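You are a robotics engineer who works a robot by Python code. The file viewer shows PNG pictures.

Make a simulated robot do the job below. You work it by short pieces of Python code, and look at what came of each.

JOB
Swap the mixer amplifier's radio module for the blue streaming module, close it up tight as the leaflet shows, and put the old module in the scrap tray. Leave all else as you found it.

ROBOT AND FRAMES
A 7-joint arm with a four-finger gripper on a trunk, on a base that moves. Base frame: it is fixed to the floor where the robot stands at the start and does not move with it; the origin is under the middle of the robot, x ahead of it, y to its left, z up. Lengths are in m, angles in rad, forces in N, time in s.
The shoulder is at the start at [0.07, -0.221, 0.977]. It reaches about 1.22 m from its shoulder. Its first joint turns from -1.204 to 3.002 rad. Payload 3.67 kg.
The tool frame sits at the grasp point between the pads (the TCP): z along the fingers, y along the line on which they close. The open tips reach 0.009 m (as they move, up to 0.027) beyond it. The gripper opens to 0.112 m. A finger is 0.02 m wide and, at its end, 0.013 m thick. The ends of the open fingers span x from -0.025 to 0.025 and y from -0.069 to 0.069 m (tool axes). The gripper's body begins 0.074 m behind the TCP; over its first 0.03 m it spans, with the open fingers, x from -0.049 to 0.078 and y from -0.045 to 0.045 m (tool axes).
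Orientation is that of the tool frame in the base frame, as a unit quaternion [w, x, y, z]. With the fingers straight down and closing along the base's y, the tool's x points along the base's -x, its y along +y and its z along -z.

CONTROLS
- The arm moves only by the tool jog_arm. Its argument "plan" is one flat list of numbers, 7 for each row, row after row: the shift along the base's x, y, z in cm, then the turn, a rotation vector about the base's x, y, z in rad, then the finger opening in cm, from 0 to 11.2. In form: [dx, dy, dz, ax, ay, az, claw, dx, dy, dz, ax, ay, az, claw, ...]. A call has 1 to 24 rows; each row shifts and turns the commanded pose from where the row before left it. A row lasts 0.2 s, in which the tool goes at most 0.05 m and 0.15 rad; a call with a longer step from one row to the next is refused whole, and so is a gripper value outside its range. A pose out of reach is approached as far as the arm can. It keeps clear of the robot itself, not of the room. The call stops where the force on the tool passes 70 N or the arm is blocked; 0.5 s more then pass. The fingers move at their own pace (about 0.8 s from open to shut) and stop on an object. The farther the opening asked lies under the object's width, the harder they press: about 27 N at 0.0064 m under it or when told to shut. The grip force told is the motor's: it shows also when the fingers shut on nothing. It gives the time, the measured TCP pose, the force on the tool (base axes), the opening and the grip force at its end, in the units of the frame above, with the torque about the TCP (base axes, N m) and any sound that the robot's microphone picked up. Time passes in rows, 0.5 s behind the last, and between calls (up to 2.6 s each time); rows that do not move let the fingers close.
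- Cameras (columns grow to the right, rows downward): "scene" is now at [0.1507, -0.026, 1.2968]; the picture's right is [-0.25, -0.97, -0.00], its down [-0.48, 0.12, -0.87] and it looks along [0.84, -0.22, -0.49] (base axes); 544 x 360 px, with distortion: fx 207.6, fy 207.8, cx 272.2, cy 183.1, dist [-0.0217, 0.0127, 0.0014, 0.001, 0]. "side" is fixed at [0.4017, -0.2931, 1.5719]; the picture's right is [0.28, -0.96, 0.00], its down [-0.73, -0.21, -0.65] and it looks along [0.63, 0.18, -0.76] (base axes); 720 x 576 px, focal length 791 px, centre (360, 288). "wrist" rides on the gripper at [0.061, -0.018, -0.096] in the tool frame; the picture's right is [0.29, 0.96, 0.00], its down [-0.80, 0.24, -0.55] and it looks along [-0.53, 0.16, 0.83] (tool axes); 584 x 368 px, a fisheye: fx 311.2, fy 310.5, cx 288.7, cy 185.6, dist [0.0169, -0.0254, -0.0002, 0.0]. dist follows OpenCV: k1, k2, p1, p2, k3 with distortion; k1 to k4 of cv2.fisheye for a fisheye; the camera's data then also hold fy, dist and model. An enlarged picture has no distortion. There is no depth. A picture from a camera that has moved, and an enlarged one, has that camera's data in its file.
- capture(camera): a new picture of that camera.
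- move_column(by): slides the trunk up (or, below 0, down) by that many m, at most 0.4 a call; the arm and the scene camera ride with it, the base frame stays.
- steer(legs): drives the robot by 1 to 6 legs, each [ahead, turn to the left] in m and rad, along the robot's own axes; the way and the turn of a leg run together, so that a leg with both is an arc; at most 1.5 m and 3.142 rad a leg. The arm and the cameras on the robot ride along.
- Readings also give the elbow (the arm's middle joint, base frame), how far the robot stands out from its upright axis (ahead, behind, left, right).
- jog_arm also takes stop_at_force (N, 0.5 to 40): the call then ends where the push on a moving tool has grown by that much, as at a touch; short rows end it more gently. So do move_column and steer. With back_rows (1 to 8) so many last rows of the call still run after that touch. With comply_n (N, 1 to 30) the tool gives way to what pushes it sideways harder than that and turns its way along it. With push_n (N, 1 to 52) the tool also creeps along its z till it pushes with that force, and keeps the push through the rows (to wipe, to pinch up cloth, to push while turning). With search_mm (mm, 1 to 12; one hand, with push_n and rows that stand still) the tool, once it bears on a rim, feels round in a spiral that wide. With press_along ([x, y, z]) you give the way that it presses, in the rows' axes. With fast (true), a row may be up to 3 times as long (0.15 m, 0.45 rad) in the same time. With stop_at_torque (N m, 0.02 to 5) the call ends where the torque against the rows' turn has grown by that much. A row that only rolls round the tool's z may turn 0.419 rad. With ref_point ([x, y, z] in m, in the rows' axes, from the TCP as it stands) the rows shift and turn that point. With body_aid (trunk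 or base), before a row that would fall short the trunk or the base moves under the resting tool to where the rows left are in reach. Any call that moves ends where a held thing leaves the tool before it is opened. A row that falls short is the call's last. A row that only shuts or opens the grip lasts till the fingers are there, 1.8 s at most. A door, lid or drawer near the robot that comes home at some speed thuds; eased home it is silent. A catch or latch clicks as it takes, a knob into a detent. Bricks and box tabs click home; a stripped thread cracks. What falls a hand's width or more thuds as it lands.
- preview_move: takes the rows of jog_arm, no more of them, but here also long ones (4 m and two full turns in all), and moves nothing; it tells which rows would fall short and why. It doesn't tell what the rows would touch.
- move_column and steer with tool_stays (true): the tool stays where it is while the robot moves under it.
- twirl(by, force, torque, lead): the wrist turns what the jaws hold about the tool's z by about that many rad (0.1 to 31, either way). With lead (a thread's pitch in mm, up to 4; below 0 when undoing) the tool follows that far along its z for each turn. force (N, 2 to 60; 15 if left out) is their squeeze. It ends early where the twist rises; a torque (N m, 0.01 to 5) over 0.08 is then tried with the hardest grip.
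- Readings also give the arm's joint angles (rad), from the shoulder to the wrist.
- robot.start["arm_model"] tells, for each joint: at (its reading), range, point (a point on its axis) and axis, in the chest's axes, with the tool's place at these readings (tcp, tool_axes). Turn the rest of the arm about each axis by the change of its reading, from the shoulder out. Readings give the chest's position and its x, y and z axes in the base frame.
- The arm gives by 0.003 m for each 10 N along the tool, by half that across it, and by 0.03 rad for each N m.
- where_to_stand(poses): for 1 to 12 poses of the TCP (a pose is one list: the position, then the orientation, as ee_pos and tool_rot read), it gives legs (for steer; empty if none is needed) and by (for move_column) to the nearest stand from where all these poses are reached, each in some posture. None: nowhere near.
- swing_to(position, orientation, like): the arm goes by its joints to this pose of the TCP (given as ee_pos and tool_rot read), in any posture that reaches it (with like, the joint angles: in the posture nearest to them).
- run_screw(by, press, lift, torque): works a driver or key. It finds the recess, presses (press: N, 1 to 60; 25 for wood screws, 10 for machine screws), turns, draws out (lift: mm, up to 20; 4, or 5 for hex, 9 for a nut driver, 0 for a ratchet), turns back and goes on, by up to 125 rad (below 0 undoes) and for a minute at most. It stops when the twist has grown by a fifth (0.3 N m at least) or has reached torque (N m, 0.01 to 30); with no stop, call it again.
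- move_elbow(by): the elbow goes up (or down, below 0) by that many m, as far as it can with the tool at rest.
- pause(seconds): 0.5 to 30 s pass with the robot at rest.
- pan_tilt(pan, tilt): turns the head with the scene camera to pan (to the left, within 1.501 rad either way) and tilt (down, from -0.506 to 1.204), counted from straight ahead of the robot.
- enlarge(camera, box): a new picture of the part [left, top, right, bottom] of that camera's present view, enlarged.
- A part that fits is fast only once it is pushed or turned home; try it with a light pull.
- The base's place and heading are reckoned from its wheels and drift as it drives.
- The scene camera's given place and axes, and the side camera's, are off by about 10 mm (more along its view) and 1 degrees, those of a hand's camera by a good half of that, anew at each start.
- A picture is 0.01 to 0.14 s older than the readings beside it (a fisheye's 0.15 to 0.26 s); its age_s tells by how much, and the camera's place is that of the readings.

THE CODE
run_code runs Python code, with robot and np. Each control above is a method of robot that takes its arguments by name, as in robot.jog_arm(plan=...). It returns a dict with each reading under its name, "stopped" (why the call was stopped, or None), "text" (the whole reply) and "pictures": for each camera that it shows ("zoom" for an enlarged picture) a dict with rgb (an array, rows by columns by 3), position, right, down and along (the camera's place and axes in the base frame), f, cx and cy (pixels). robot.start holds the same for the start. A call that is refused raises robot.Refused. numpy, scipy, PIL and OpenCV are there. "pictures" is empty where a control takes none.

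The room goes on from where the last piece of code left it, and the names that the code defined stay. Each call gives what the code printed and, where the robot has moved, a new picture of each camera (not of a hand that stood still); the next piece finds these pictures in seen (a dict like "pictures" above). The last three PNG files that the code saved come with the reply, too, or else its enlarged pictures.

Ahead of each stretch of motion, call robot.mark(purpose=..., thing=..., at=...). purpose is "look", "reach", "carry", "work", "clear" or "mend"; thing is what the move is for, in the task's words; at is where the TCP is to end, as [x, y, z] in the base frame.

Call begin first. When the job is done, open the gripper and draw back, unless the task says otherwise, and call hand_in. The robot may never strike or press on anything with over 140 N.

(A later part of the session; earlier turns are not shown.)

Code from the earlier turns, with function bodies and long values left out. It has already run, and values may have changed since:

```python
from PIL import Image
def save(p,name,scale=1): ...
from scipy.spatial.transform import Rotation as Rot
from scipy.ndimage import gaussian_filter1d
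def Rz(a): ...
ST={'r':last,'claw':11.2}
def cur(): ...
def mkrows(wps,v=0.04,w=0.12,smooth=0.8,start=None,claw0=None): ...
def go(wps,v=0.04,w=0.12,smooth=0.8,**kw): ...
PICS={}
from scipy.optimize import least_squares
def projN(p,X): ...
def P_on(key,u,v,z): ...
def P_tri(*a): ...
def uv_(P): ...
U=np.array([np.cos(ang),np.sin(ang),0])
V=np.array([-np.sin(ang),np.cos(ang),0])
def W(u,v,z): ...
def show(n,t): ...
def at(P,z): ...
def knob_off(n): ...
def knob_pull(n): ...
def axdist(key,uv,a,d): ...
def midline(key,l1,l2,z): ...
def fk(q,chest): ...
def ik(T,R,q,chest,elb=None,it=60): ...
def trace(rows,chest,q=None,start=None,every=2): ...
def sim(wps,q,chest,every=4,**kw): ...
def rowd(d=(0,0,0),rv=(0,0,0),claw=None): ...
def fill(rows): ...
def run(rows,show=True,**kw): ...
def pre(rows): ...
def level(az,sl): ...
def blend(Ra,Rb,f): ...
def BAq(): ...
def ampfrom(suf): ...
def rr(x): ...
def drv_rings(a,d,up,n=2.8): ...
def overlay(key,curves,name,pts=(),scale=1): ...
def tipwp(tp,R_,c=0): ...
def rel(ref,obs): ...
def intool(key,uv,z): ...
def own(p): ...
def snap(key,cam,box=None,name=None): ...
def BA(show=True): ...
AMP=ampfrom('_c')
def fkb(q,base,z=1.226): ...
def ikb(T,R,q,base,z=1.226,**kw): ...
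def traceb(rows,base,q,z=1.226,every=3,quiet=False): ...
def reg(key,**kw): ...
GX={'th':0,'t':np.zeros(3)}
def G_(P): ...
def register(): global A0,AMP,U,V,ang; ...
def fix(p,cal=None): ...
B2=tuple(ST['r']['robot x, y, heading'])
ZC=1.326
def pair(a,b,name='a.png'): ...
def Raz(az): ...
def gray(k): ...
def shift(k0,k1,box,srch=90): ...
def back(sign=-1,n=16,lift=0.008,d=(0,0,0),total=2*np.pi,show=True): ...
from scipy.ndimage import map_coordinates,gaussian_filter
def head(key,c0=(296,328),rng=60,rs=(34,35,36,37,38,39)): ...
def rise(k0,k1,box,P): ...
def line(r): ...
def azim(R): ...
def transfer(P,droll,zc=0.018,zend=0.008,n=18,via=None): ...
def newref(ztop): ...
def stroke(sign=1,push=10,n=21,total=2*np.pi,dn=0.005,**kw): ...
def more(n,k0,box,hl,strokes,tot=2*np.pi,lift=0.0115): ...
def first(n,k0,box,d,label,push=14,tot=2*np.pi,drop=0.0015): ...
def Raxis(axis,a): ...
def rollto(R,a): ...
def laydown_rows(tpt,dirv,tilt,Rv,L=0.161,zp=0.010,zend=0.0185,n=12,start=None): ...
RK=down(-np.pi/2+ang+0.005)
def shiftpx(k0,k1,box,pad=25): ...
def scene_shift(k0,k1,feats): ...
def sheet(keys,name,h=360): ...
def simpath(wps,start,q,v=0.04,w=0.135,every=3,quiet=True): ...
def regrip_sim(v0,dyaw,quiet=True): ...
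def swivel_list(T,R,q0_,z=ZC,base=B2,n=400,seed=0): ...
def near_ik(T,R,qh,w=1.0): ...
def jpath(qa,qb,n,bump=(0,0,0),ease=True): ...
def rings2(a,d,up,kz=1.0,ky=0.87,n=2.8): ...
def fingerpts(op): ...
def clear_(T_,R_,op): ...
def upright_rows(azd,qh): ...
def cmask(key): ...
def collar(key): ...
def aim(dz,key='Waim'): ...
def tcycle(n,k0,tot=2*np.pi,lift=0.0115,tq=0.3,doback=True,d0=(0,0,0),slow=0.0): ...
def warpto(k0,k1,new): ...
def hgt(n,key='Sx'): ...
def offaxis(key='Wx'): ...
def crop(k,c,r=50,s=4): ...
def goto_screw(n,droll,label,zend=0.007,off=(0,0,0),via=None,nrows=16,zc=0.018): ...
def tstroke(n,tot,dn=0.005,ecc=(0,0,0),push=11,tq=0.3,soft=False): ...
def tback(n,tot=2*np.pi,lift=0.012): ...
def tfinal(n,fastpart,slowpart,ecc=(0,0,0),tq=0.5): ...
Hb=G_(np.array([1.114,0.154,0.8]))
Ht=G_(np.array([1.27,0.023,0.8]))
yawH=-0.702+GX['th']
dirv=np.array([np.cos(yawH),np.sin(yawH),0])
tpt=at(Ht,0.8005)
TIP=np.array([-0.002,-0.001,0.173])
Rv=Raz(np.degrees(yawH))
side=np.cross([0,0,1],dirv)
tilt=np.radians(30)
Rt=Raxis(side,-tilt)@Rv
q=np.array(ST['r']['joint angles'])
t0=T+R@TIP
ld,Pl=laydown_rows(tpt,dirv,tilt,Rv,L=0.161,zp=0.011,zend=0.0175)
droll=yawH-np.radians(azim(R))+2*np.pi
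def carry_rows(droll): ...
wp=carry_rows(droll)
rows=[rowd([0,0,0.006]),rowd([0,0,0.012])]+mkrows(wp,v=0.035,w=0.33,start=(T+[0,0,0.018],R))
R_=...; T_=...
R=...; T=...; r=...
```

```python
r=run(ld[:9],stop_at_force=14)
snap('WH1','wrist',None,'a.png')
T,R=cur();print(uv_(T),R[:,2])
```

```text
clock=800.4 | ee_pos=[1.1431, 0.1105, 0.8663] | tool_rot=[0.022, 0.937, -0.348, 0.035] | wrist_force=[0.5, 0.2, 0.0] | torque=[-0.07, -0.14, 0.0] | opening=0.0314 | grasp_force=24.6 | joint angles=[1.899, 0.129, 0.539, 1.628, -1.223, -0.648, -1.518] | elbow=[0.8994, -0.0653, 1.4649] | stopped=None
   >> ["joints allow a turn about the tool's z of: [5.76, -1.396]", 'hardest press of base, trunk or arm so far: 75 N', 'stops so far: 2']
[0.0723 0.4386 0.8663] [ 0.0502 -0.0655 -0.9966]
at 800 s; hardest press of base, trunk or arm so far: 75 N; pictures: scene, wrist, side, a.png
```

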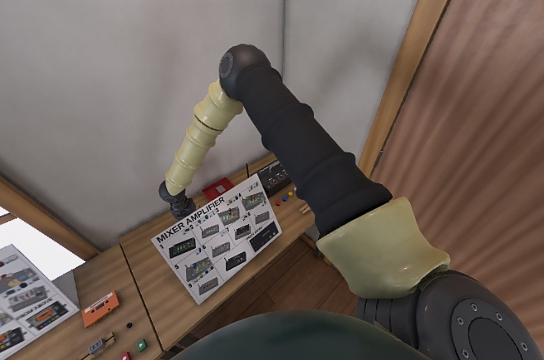

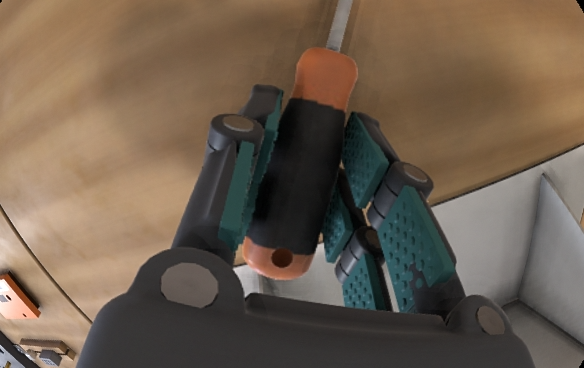

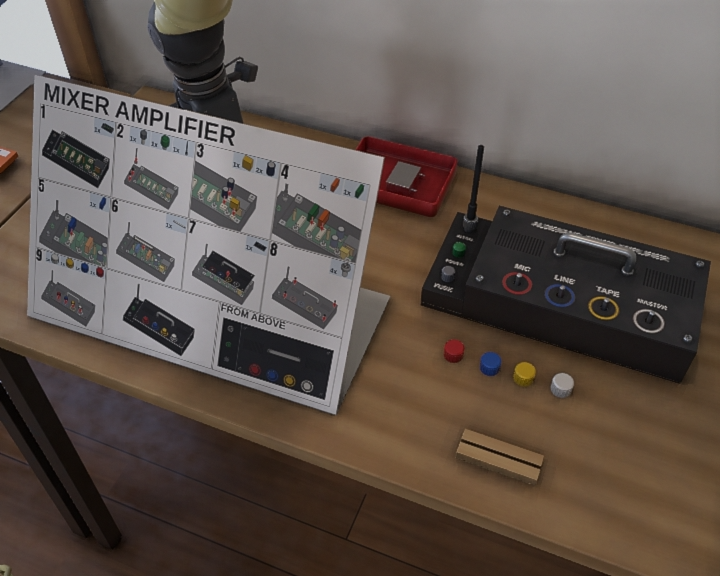

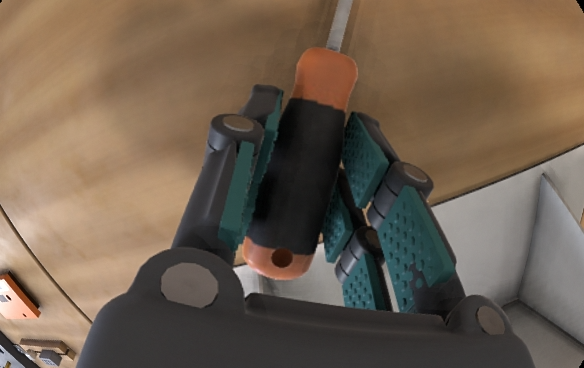

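```python
snap('WH1a','wrist',[200,10,420,300]);p=PICS['WH1a'];save(p,'b.png')
def fitdrv(key,x0):
    p=PICS[key];im=gaussian_filter(p['rgb'].astype(float),(1,1,0));
    return None
out=[]
for zp in (0.002,0.007,0.012):
    c=p['T']+p['R']@np.array([0,0,zp]);tp_=at(tpt,0.801);d=(tp_-c)/np.linalg.norm(tp_-c)
    hole=intool('WH1',(281,258),zp-0.02);
    a=c-d*0.038
    overlay('WH1a',rings2(a,d,np.array([0,0,1.]),1,1),'t.png');out.append(np.array(Image.open('t.png')));print(zp,np.linalg.norm(tp_-c))
Image.fromarray(np.hstack(out)).save('a.png')
```

```text
0.002 0.16303026077478394
0.007 0.1607822687809604
0.012 0.15866004531832167
at 800 s; hardest press of base, trunk or arm so far: 75 N; pictures: b.png, t.png, a.png
```

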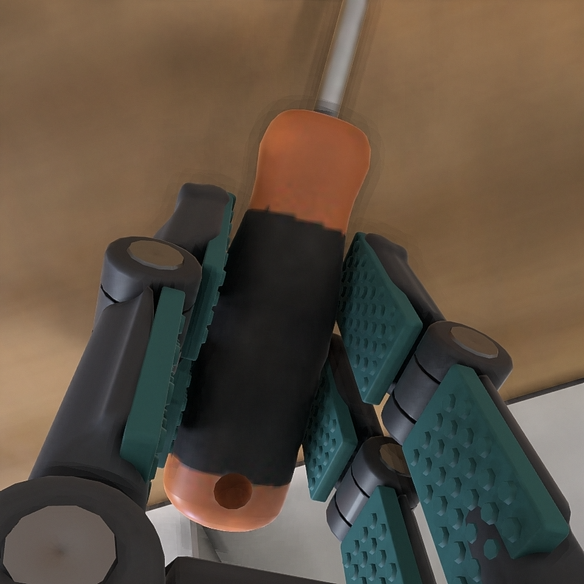

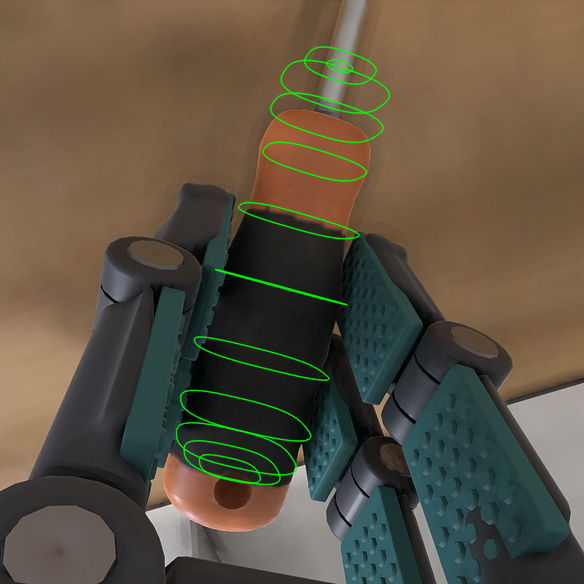

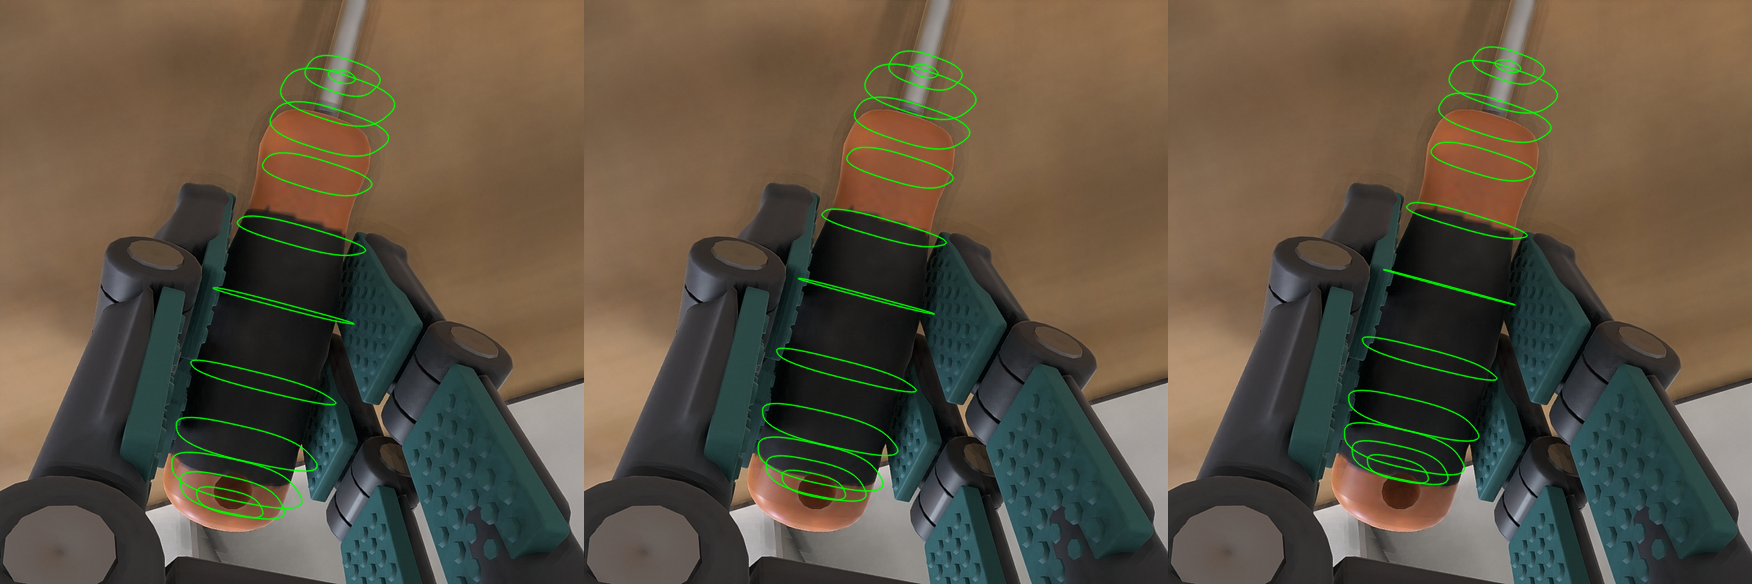

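```python
r=run(ld[9:11],show=False);print(line(r))
T,R=cur();rest=np.array(ld[11][:3])/100
r=run([rowd([rest[0],rest[1],-0.005]),rowd([0,0,-0.003]),rowd([0,0,-0.002]),rowd([0,0,-0.002]),rowd([0,0,-0.002]),rowd([0,0,-0.002])],stop_at_force=4)
snap('WH2','wrist',None,'a.png')
```

```text
t=801.4 z=0.8412 F=[-0.2, 0.3, 1.4] M=[-0.13, -0.22, 0.01] op=0.0314 j7=-1.597 elbv=0.22 []
clock=803.4 | ee_pos=[1.1373, 0.1155, 0.8266] | tool_rot=[0.008, 0.937, -0.349, 0.004] | wrist_force=[0.3, 1.0, 1.7] | torque=[0.09, 0.04, 0.02] | opening=0.0314 | grasp_force=24.4 | joint angles=[1.815, 0.154, 0.571, 1.573, -1.19, -0.661, -1.59] | elbow=[0.9071, -0.079, 1.4212] | stopped=stopped in row 6: the force on the tool changed by as much as was asked; the commanded pose now lies on the row's line, as far along as the tool got
   >> ["joints allow a turn about the tool's z of: [5.76, -1.396]", 'hardest press of base, trunk or arm so far: 75 N', 'stops so far: 2', "stopped in row 6: the force on the tool changed by as much as was asked; the commanded pose now lies on the row's line, as far along as the tool got"]
at 803 s; hardest press of base, trunk or arm so far: 75 N; pictures: scene, wrist, side, a.png
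```

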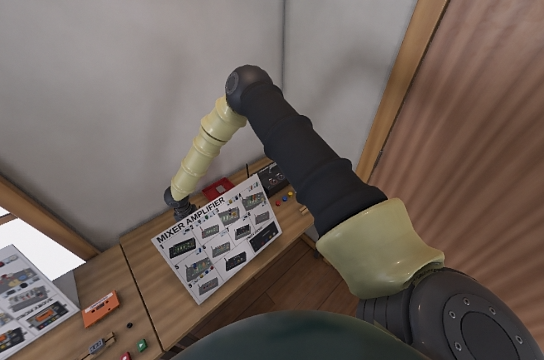

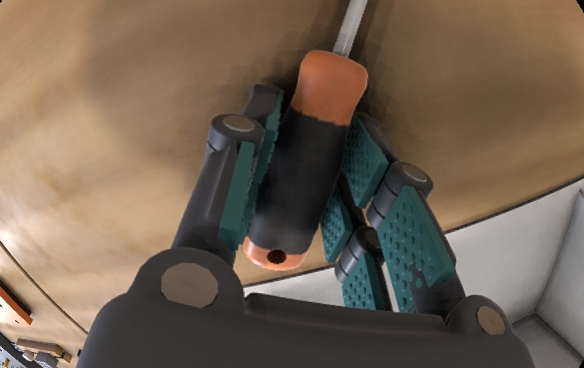

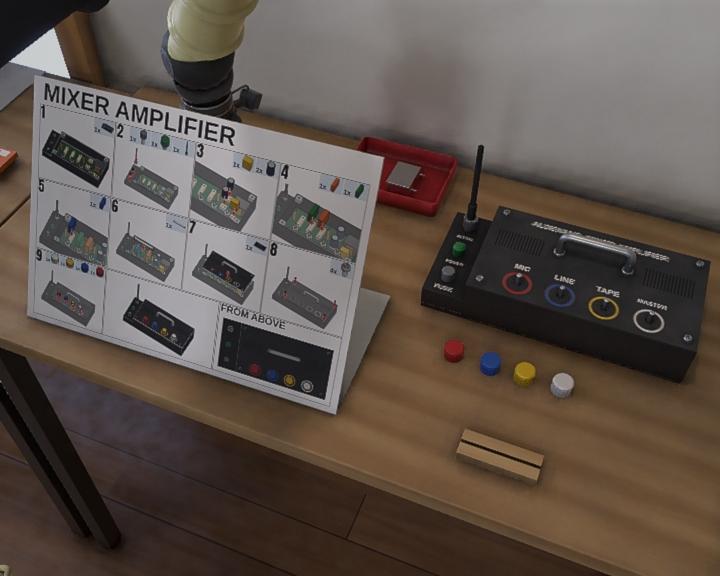

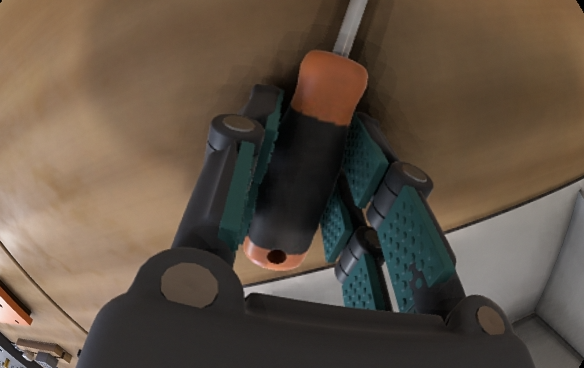

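```python
T,R=cur()
robot.mark(purpose='clear',thing='screwdriver',at=list(T+[0,0,0.07]))
r=run([rowd([0,0,0.0008],claw=3.6),rowd([0,0,0.003],claw=4.6),rowd([0,0,0.025]),rowd([0,0,0.04])],show=False);print(line(r))
snap('WH3','wrist',None,'a.png')
a=at(Hb,0.8185);b=at(Ht,0.8035);d=(b-a)/np.linalg.norm(b-a);overlay('WH3',rings2(a,d,np.array([0,0,1.]),1,1),'a.png',scale=2)
print(uv_(P_on('Sall',511,110,1.06)), uv_(P_on('Sall',383,156,1.057)),uv_(P_on('Sall',337,412,0.80)))
for n in ('PARK','KD','KP'): print(n,globals().get(n))
for n,uv in dict(red=(454,347),blue=(490,360),yel=(525,370),white=(563,381)).items(): print(n,uv_(P_on('Sall',*uv,0.8175)))
```

```text
t=805.0 z=0.896 F=[-0.9, 0.3, -0.9] M=[0.0, 0.03, -0.01] op=0.0456 j7=-1.62 elbv=0.20 []
[0.0798 0.0636 1.06  ] [-0.0432  0.1659  1.057 ] [-0.199   0.1563  0.8   ]
PARK {'red': array([ 0.9711, -0.244 ,  0.    ]), 'blue': array([ 0.9662, -0.2877,  0.    ]), 'yel': array([ 0.9613, -0.3315,  0.    ]), 'white': array([ 0.9563, -0.3752,  0.    ])}
KD {'red': array([ 0.9717, -0.2425,  0.8278]), 'blue': array([ 0.9658, -0.287 ,  0.8278]), 'yel': array([ 0.9614, -0.331 ,  0.8279]), 'white': array([ 0.9568, -0.3761,  0.8274])}
KP {'red': array([ 1.0496, -0.2995,  0.8943]), 'blue': array([ 1.0431, -0.3509,  0.8955]), 'yel': array([ 1.0388, -0.4043,  0.8934]), 'white': array([ 1.0321, -0.4558,  0.8954])}
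red [-0.0709  0.0576  0.8175]
blue [-0.0729  0.0119  0.8175]
yel [-0.0712 -0.0303  0.8175]
white [-0.0695 -0.0753  0.8175]
at 805 s; hardest press of base, trunk or arm so far: 75 N; pictures: scene, wrist, side, a.png
```

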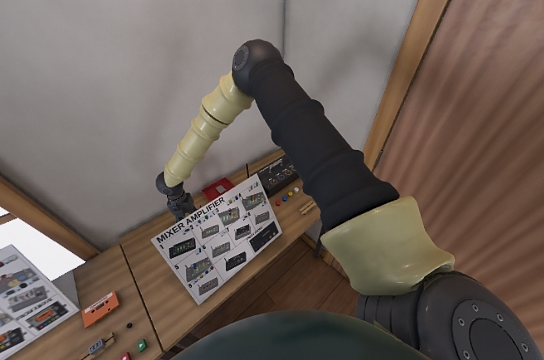

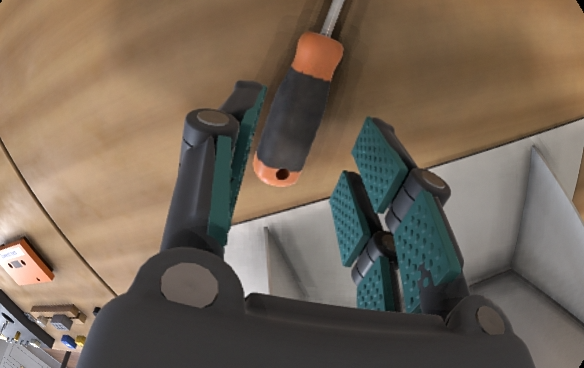

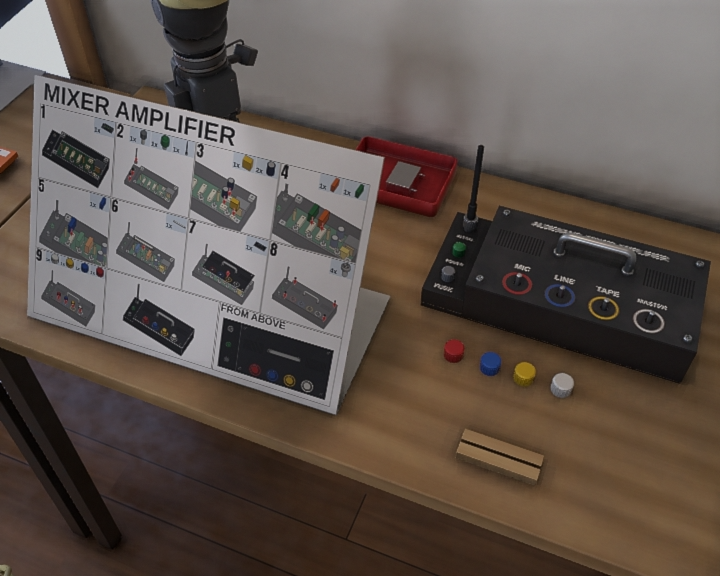

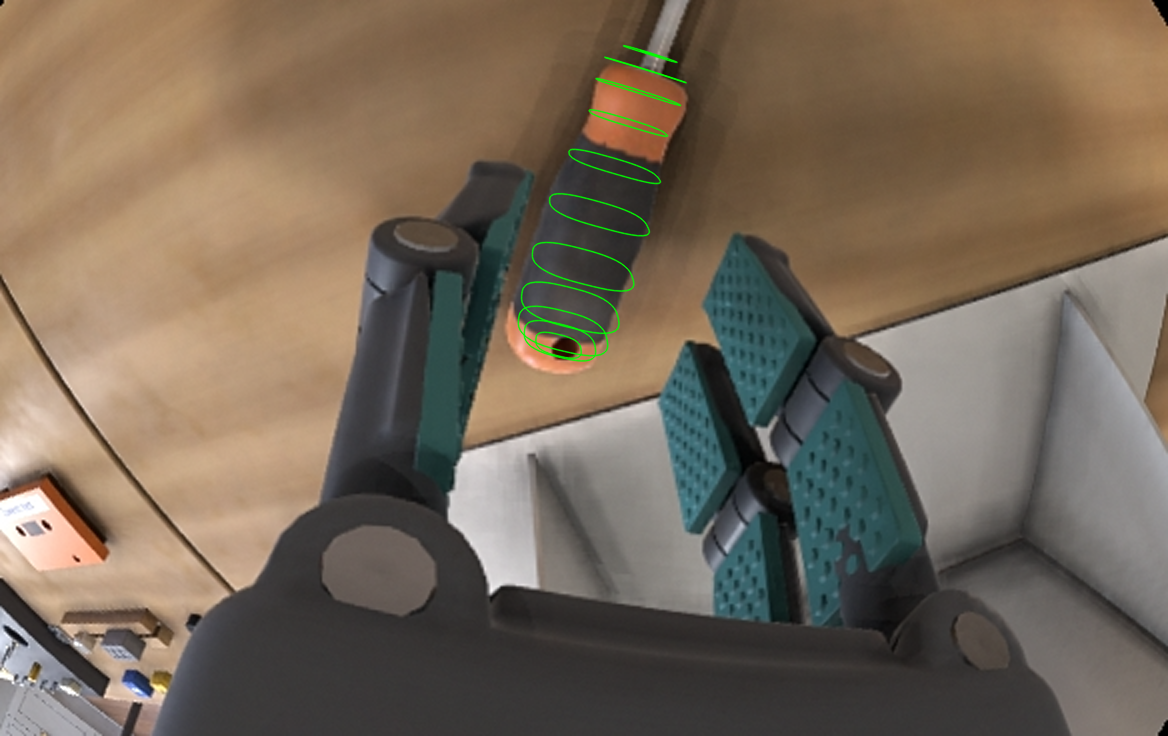

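```python
T,R=cur();q=np.array(ST['r']['joint angles'])
KN={n:at(P_on('Sall',*uv,0.8175),0.830) for n,uv in dict(red=(454,347),blue=(490,360),yel=(525,370),white=(563,381)).items()}
tgt=at(KN['red'],0.862)
a0=azim(R)%360;a1=azim(RK);print(a0,a1)
key=[(T,0),(W(0.09,0.42,0.96),0.03),(W(0.115,0.30,1.04),0.3),(W(0.11,0.14,1.06),0.62),(W(0.05,0.045,1.05),0.88),(W(-0.05,0.05,0.99),1.0),(at(tgt,0.92),1.0),(tgt,1.0)]
wps=[]
for x in np.linspace(0,7,29)[1:]:
    wps.append((np.array([np.interp(x,range(8),[k[0][i] for k in key]) for i in range(3)]),Raz(a0+(a1-a0)*np.interp(x,range(8),[k[1] for k in key])),3.6))
rows=mkrows(wps,v=0.045,w=0.3);print(len(rows),traceb(fill(rows),B2,q,ZC,every=4))
T_,R_=T.copy(),R.copy()
for rw in rows:
    T_=T_+np.array(rw[:3])/100;R_=Rot.from_rotvec(rw[3:6]).as_matrix()@R_;print(np.round(uv_(T_),3),np.round(uv_(T_+R_@np.array([0.085,-0.02,-0.096])),3),round(np.linalg.norm(rw[3:6]),2))
```

```text
319.2515185050359 83.37166226537013
1 [ 1.93  0.22  0.62  1.64 -1.12 -0.74 -1.62] elb uvz [-0.16  0.2   1.48] wr [0.07 0.44 1.13] [] 0.0
5 [ 2.11  0.3   0.5   1.61 -0.86 -0.8  -1.  ] elb uvz [-0.21  0.16  1.56] wr [0.11 0.33 1.24] [] 0.0
9 [ 2.22  0.32  0.24  1.55 -0.57 -0.77 -0.21] elb uvz [-0.24  0.14  1.6 ] wr [0.11 0.19 1.27] [] 0.0
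13 [ 2.27  0.29 -0.05  1.58 -0.23 -0.68  0.58] elb uvz [-0.26  0.15  1.62] wr [0.07 0.07 1.27] [] 0.0
17 [ 2.25  0.26 -0.22  1.82  0.03 -0.41  1.06] elb uvz [-0.25  0.16  1.61] wr [-0.05  0.05  1.19] [] 0.0
20 [ 2.08  0.3  -0.17  1.79  0.04 -0.26  1.05] elb uvz [-0.21  0.13  1.54] wr [-0.07  0.06  1.08] [] 0.0
20 (array([ 2.078 ,  0.2968, -0.1699,  1.7907,  0.0363, -0.2642,  1.0473]), np.float64(0.13449559575146372))
[0.074 0.436 0.915] [0.154 0.402 1.011] 0.04
[0.086 0.417 0.95 ] [0.164 0.377 1.046] 0.08
[0.095 0.391 0.978] [0.16  0.332 1.074] 0.27
[0.102 0.36  1.   ] [0.147 0.284 1.096] 0.3
[0.109 0.328 1.02 ] [0.129 0.243 1.116] 0.3
[0.113 0.294 1.036] [0.107 0.207 1.132] 0.3
[0.113 0.259 1.045] [0.083 0.177 1.141] 0.3
[0.113 0.223 1.05 ] [0.059 0.154 1.146] 0.3
[0.111 0.187 1.054] [0.04  0.137 1.15 ] 0.3
[0.107 0.153 1.057] [0.025 0.125 1.153] 0.3
[0.097 0.123 1.057] [0.01  0.121 1.153] 0.3
[0.082 0.096 1.055] [-0.002  0.119  1.151] 0.3
[0.064 0.071 1.052] [-0.009  0.118  1.148] 0.3
[0.041 0.053 1.042] [-0.016  0.119  1.138] 0.29
[0.008 0.048 1.024] [-0.036  0.124  1.12 ] 0.19
[-0.026  0.049  1.   ] [-0.055  0.132  1.096] 0.19
[-0.052  0.052  0.968] [-0.072  0.137  1.064] 0.1
[-0.065  0.056  0.928] [-0.086  0.141  1.024] 0.0
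[-0.07   0.057  0.884] [-0.09   0.142  0.98 ] 0.0
[-0.071  0.058  0.862] [-0.091  0.142  0.958] 0.0
at 805 s; hardest press of base, trunk or arm so far: 75 N; pictures: none, as the robot has not moved
```

```python
robot.mark(purpose='reach',thing='red knob',at=list(KN['red']))
r=run(rows+[rowd()],fast=True)
KBOX=[250,50,380,180]
snap('WK0','wrist',KBOX,'a.png');snap('SK1','side',[420,300,600,410],'b.png')
for k in ('W5a','W5b','W6a','W7a','Kblue','Kyel','Kwhite'):
    p=PICS[k];print(k,p['cam'],p['f'],p.get('T'))
sheet(['W5a','W6a','W7a','Kblue'],'c.png')
```

```text
clock=809.6 | ee_pos=[0.9541, -0.2522, 0.8612] | tool_rot=[-0.001, 0.747, 0.665, 0.001] | wrist_force=[0.3, 0.1, 0.3] | torque=[0.01, -0.01, -0.02] | opening=0.0357 | grasp_force=0.1 | joint angles=[2.073, 0.283, -0.182, 1.789, 0.098, -0.267, 0.991] | elbow=[0.8325, -0.1526, 1.5382] | stopped=None
   >> ["joints allow a turn about the tool's z of: [2.967, -5.061]", 'hardest press of base, trunk or arm so far: 75 N', 'stops so far: 2']
W5a wrist 782.3 [ 1.0508 -0.2951  0.9384]
W5b wrist 1131.7 [ 1.0508 -0.2951  0.9384]
W6a wrist 976.9 [ 1.0472 -0.2984  0.8946]
W7a wrist 976.9 [ 1.0488 -0.299   0.9302]
Kblue wrist 976.9 [ 1.0443 -0.3514  0.9008]
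Kyel wrist 976.9 [ 1.039  -0.405   0.9015]
Kwhite wrist 976.9 [ 1.0321 -0.4535  0.9014]
at 810 s; hardest press of base, trunk or arm so far: 75 N; pictures: scene, wrist, side, a.png, b.png, c.png
```

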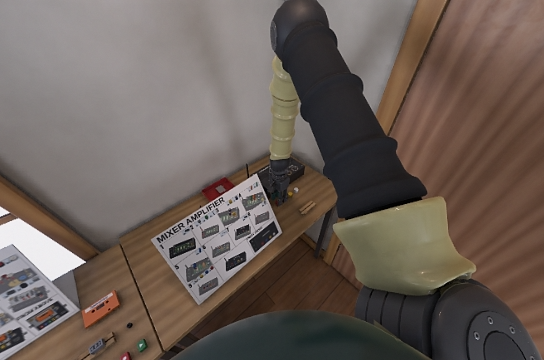

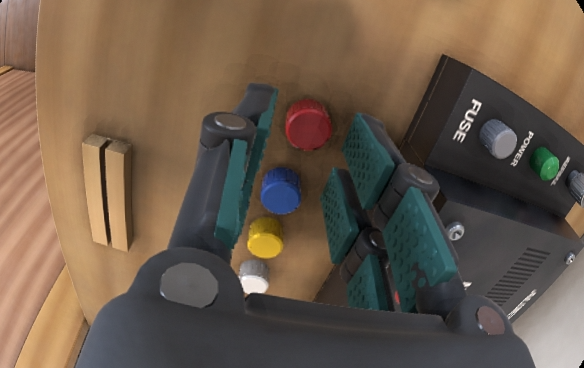

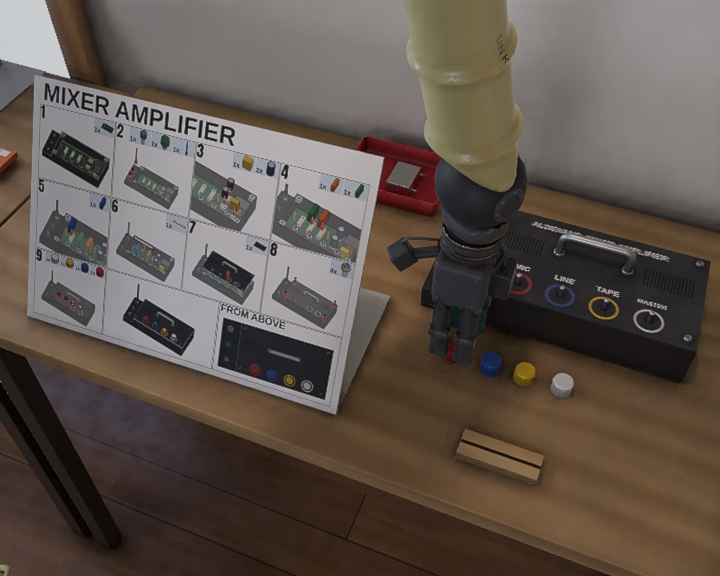

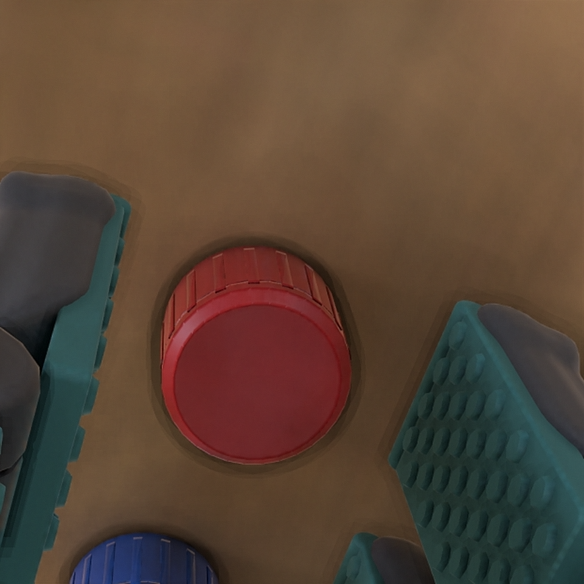

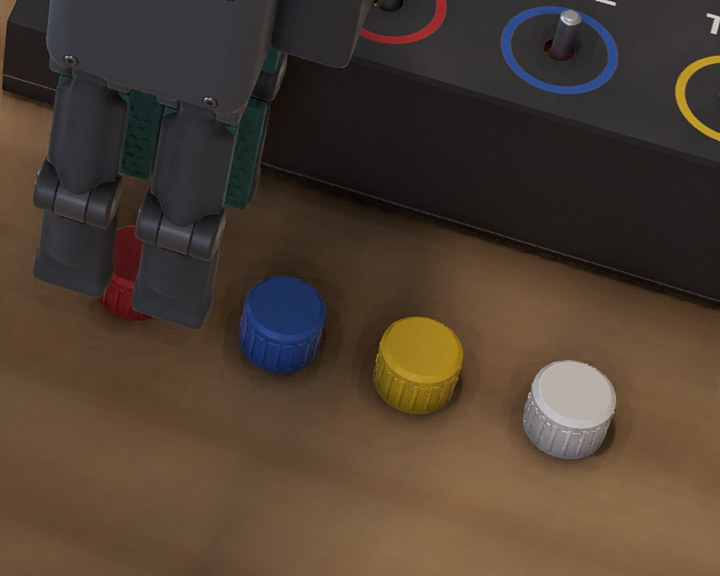

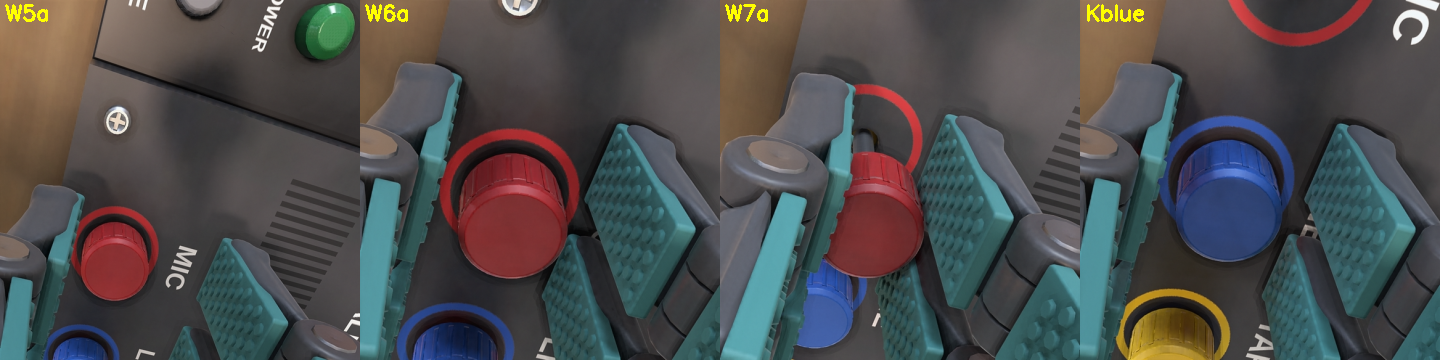

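```python
T,R=cur();o=intool('WK0',(257,381),T[2]-0.8195);print(o*1000)
d=R@np.array([o[0],o[1]-0.0003,0]);d[2]=0
snap('WK0f','wrist',None);KW={}
for n,uv in dict(red=(307,128),blue=(281,195),yel=(265,241),white=(254,279)).items(): KW[n]=P_on('WK0f',*uv,0.8195);print(n,uv_(KW[n]))
dz=0.830-T[2]
r=run([rowd(d+[0,0,dz*0.45]),rowd([0,0,dz*0.4],claw=3.2),rowd([0,0,dz*0.15]),rowd(claw=0),rowd()],show=False);print(line(r));zg=r['ee_pos'][2]
assert 0.019<r['opening']<0.025
T,R=cur();SH={n:at(AMP[n],0.8785)+0.002*U+0.0008*V for n in ('red','blue','yel','white')}
tgt=at(SH['red'],0.945)
robot.mark(purpose='carry',thing='red knob',at=list(at(tgt,0.896)))
r=go([(T+[0,0,0.075],RK,0),(at(tgt,0.95)-0.03*U+0.01*V,RK,0),(tgt,RK,0)],v=0.04)
snap('WK1','wrist',KBOX,'a.png');snap('SK2','side',[480,240,560,304],'b.png')
```

```text
[ 3.3049  3.675  41.7   ]
red [-0.0699  0.0614  0.8195]
blue [-0.0709  0.0174  0.8195]
yel [-0.0707 -0.0211  0.8195]
white [-0.0689 -0.0619  0.8195]
t=811.3 z=0.8302 F=[-0.4, 0.6, 0.3] M=[0.02, -0.01, 0.0] op=0.0221 j7=0.99 elbv=0.14 []
clock=813.0 | ee_pos=[1.0351, -0.3119, 0.9459] | tool_rot=[-0.001, 0.746, 0.666, -0.003] | wrist_force=[0.0, 0.3, -0.4] | torque=[-0.02, -0.01, 0.03] | opening=0.0221 | grasp_force=26.2 | joint angles=[2.131, 0.264, -0.216, 1.581, 0.08, -0.532, 1.016] | elbow=[0.8234, -0.142, 1.5632] | stopped=None
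   >> ["joints allow a turn about the tool's z of: [2.618, -4.887]", 'hardest press of base, trunk or arm so far: 75 N', 'stops so far: 2']
at 813 s; hardest press of base, trunk or arm so far: 75 N; pictures: scene, wrist, side, a.png, b.png
```

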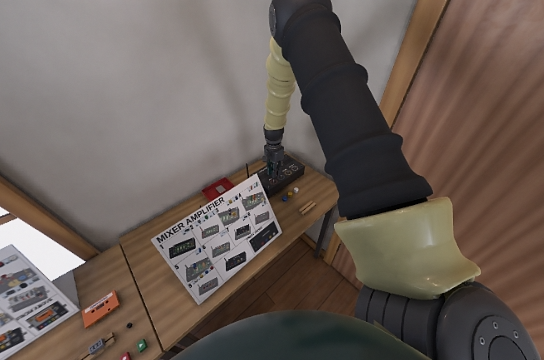

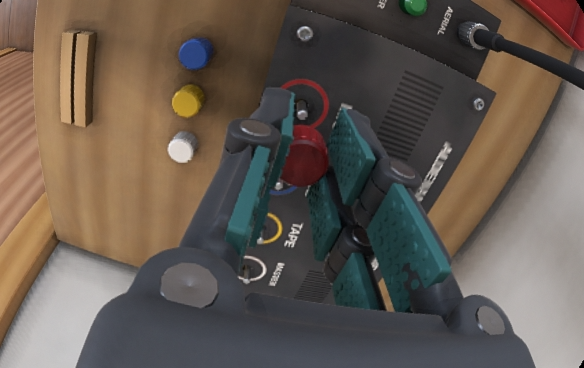

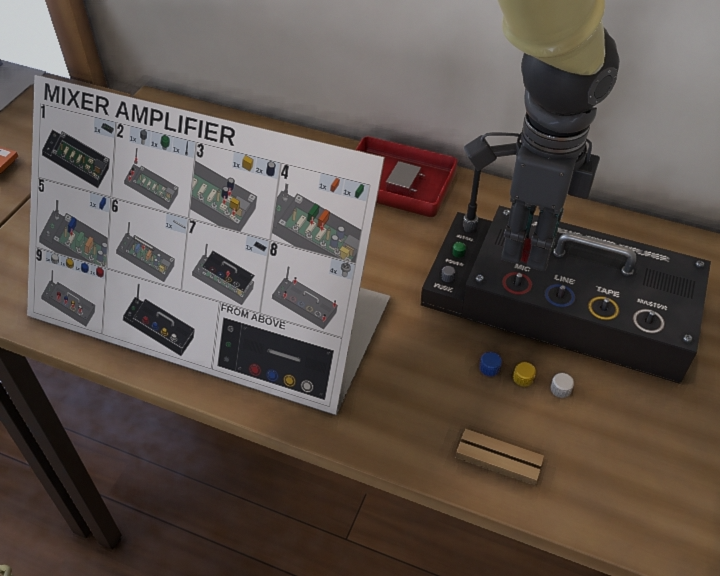

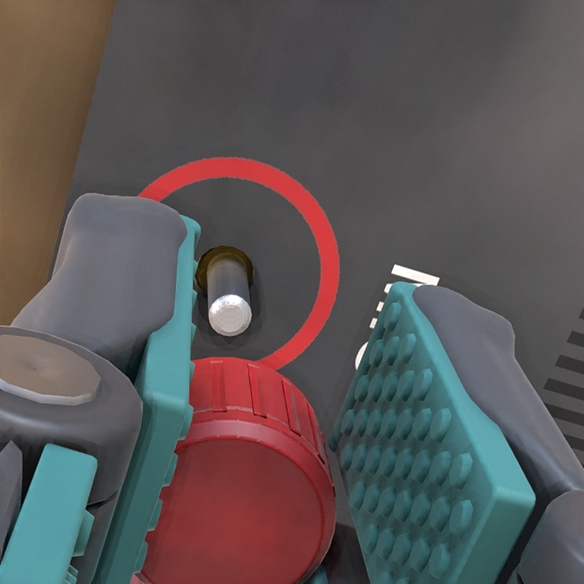

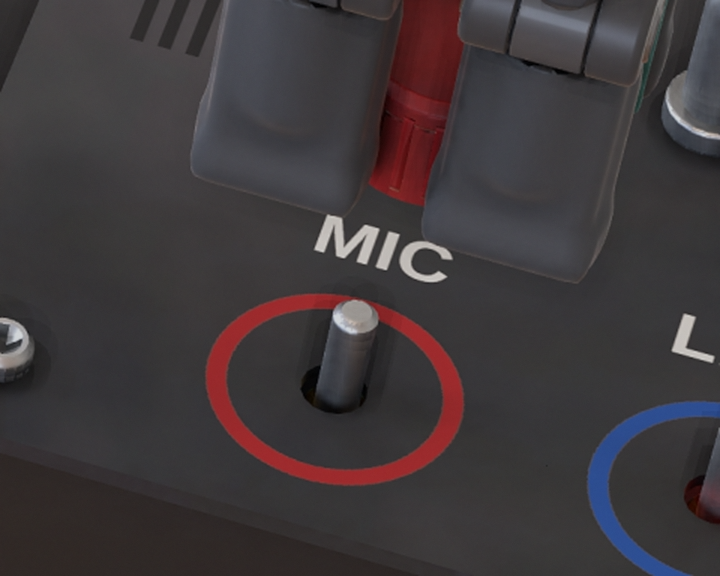

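```python
snap('WK1b','wrist',[250,70,380,200]);p=PICS['WK1b']
t=P_tri(('WK1',230,316),('SK2',356,314));show('shaft',t);print(p['R'].T@(t[0]-p['T']),p['T'])
for z in (0.0655,0.067,0.0685): print(intool('WK1',(230,316),z)*1000)
def circ(c,r_,z,p):
    t=np.linspace(0,2*np.pi,60);return p['T']+np.stack([c[0]+r_*np.cos(t),c[1]+r_*np.sin(t),z+0*t],1)@p['R'].T
overlay('WK1b',[circ((0,0.0002),0.012,0.0305,p),circ((0,0.0002),0.012,0.013,p),circ((0,0.0002),0.0103,0.011,p)],'a.png',scale=1.5)
```

```text
shaft [ 1.0362 -0.3102  0.8792] [0.0168 0.0081 0.8792] [0.0012 0.0012]
[0.0019 0.0014 0.0687] [ 1.0349 -0.3118  0.9479]
[ 1.8884  1.5567 65.5   ]
[ 1.3568  1.7878 67.    ]
[ 0.8252  2.0189 68.5   ]
at 813 s; hardest press of base, trunk or arm so far: 75 N; pictures: a.png
```

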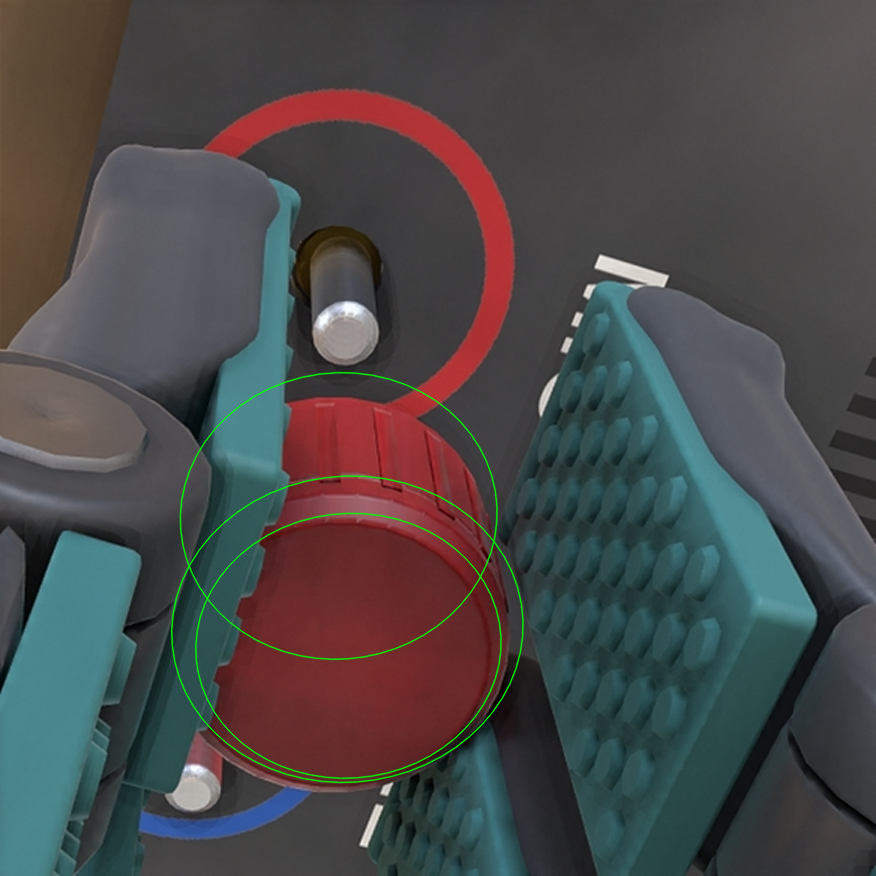

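```python
def knob_down(uvs,key,kn=(-0.0005,0.0001)):
    p=PICS[key];T,R=cur();zs=(T[2]+p['T'][2])/2-0.879
    s=intool(key,uvs,zs);d=p['R']@(s-np.array([kn[0],kn[1],0.0305]));print('offset',np.round(d*1000,1));dz=d[2];d[2]=0
    assert np.linalg.norm(d)<0.005
    r=run([rowd(d*0.8+[0,0,(dz+0.004)*0.35]),rowd(d*0.2+[0,0,(dz+0.004)*0.45]),rowd([0,0,(dz+0.004)*0.2])],show=False);print(line(r))
    r=run([rowd([0,0,-0.002])]*9,stop_at_force=5,show=False);print(line(r));return r
r=knob_down((230,316),'WK1')
snap('WK2','wrist',[250,70,380,200],'a.png');snap('SK3','side',[480,240,560,304],'b.png')
```

```text
offset [  1.8   1.2 -37.4]
t=813.9 z=0.9129 F=[0.1, 0.2, 0.0] M=[-0.02, 0.01, -0.02] op=0.0221 j7=1.033 elbv=0.14 []
t=815.0 z=0.9125 F=[0.2, -0.3, 1.3] M=[-0.03, 0.01, 0.02] op=0.0221 j7=1.033 elbv=0.14 ["stopped in row 3: the force on the tool changed by as much as was asked; the commanded pose now lies on the row's line, as far along as the tool got"]
at 815 s; hardest press of base, trunk or arm so far: 75 N; pictures: scene, wrist, side, a.png, b.png
```

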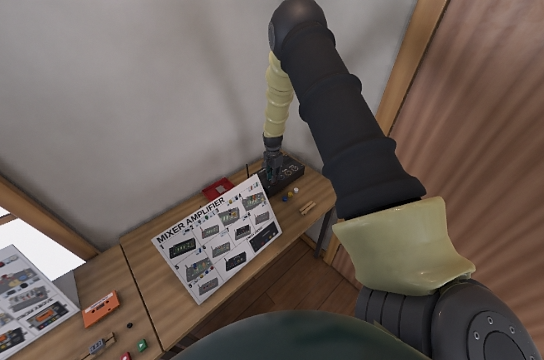

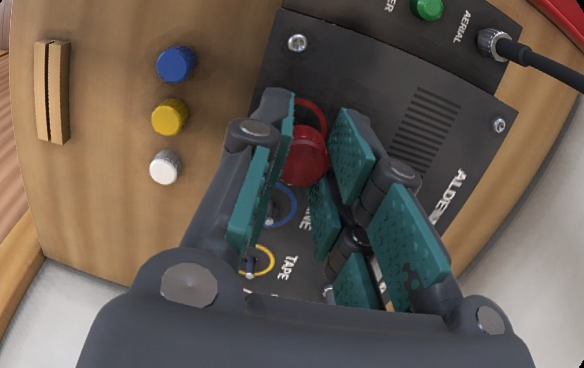

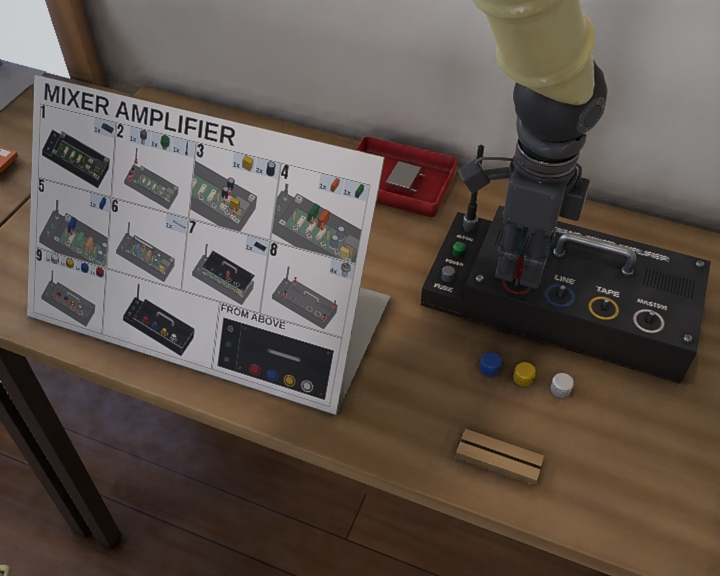

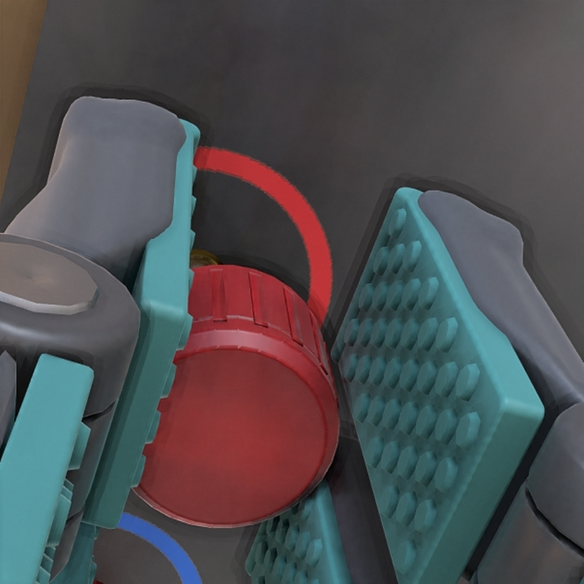

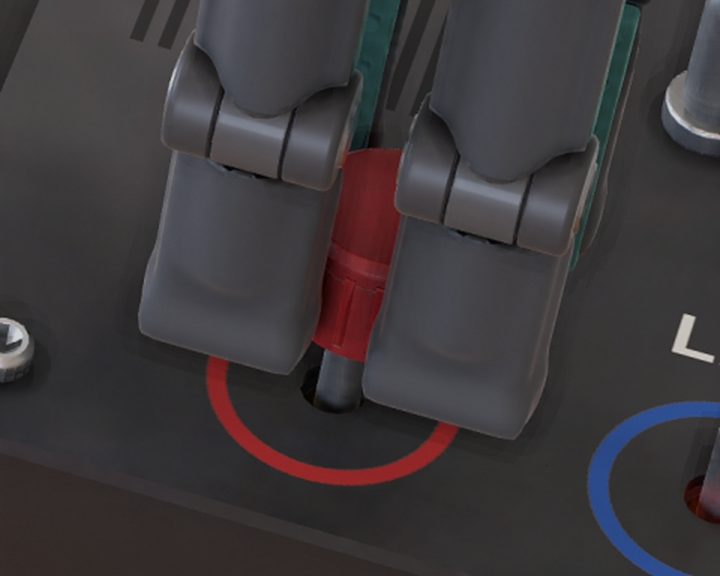

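```python
def ringfit(key,z,col,c0=(0,0),r_=None):
    p=PICS[key];im=p['rgb'].astype(float);
    g={'red':im[...,0]-im[...,1],'blue':im[...,2]-im[...,0],'yel':im[...,0]-im[...,2],'white':im.mean(-1)}[col];g=gaussian_filter(g,0.8)
    pts=[]
    for a in np.radians(np.arange(-5,75,3)):
        rr=np.arange(0.011,0.024,0.00005);X=np.stack([c0[0]+rr*np.cos(a),c0[1]+rr*np.sin(a),z+0*rr],1)
        uv=projN(p,X@p['R'].T+p['T']);v=map_coordinates(g,[uv[:,1],uv[:,0]],order=1);dv_=np.gradient(gaussian_filter1d(v,2));i=dv_.argmin();pts.append(X[i,:2])
    pts=np.array(pts)
    if r_ is None: s=least_squares(lambda x:np.linalg.norm(pts-x[:2],axis=1)-x[2],[c0[0],c0[1],0.018],loss='soft_l1',f_scale=0.0001,x_scale=0.001)
    else: s=least_squares(lambda x:np.linalg.norm(pts-x[:2],axis=1)-r_,[c0[0],c0[1]],loss='soft_l1',f_scale=0.0001,x_scale=0.001)
    return s.x,np.median(np.abs(s.fun))
for z in (0.080,0.081,0.082): print(z,ringfit('WK1b',z,'red',(0.002,0.001)),ringfit('WK1b',z,'red',(0.002,0.001),0.018),intool('WK1',(226,272),z)*1000)
for z in (0.0455,0.0465,0.0475): print(z,ringfit('WK2',z,'red'),ringfit('WK2',z,'red',r_=0.018))
print(PICS['WK2']['T'],PICS['WK2']['R'][:,2],PICS['WK1']['R'][:,2])
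print('side ring/shaft',uv_(P_on('SK2',335,389,0.866)),uv_(P_on('SK2',356,314,0.881)),uv_(P_on('SK2',356,314,0.879)),uv_(P_on('SK2',340,394,0.866)))
```

```text
0.08 (array([0.0022, 0.0007, 0.0173]), np.float64(1.3281586261792988e-05)) (array([0.0016, 0.0003]), np.float64(3.778982956403887e-05)) [ 3.0641  1.114  80.    ]
0.081 (array([0.002 , 0.0009, 0.0173]), np.float64(1.8678378209718155e-05)) (array([0.0014, 0.0005]), np.float64(4.6247220150258395e-05)) [ 2.7442  1.2534 81.    ]
0.082 (array([0.0016, 0.001 , 0.0174]), np.float64(1.5481190085524926e-05)) (array([0.0011, 0.0007]), np.float64(2.9138474709825002e-05)) [ 2.4243  1.3929 82.    ]
0.0455 (array([ 0.0001, -0.0036,  0.0171]), np.float64(2.001381574065486e-05)) (array([-0.0006, -0.0043]), np.float64(3.159392255666291e-05))
0.0465 (array([-0.0003, -0.0035,  0.0172]), np.float64(1.2942836592162027e-05)) (array([-0.0009, -0.004 ]), np.float64(3.7580402667481555e-05))
0.0475 (array([-0.0008, -0.0034,  0.0174]), np.float64(1.5399515578998907e-05)) (array([-0.0013, -0.0038]), np.float64(2.9664496466560997e-05))
[ 1.0392 -0.3086  0.9126] [-0.006  -0.0033 -1.    ] [-0.0056 -0.0026 -1.    ]
side ring/shaft [0.0139 0.0093 0.866 ] [0.0142 0.0088 0.881 ] [0.016 0.009 0.879] [0.0133 0.0085 0.866 ]
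at 815 s; hardest press of base, trunk or arm so far: 75 N; pictures: none, as the robot has not moved
```

```python
SRO=np.array([-0.0003,0.00075]);KNO=np.array([-0.0005,0.0001])
def knob_err(col,key='WKr',box=[250,70,380,200]):
    snap(key,'wrist',box);p=PICS[key];z=(cur()[0][2]+p['T'][2])/2-0.866
    c,res=ringfit(key,z,col,r_=0.0172);c,res=ringfit(key,z,col,c0=c,r_=0.0172)
    e=c+SRO-KNO;d=p['R']@np.array([e[0],e[1],0]);d[2]=0;print('  ring',np.round(c*1000,2),'res',round(res*1000,3),'move',np.round(d*1000,2));return d,res
d,res=knob_err('red')
r=run([rowd(d*0.6+[0,0,0.0005]),rowd(d*0.4),rowd()],show=False);print(line(r))
d,res=knob_err('red');save(PICS['WKr'],'a.png')
```

```text
ring [-0.33 -3.46] res 0.007 move [-2.81  0.2   0.  ]
t=815.6 z=0.9128 F=[-0.7, -0.3, 0.5] M=[-0.06, 0.01, -0.02] op=0.0221 j7=1.033 elbv=0.15 []
  ring [-1.09 -1.48] res 0.005 move [-0.93 -0.79  0.  ]
at 816 s; hardest press of base, trunk or arm so far: 75 N; pictures: scene, wrist, side, a.png
```

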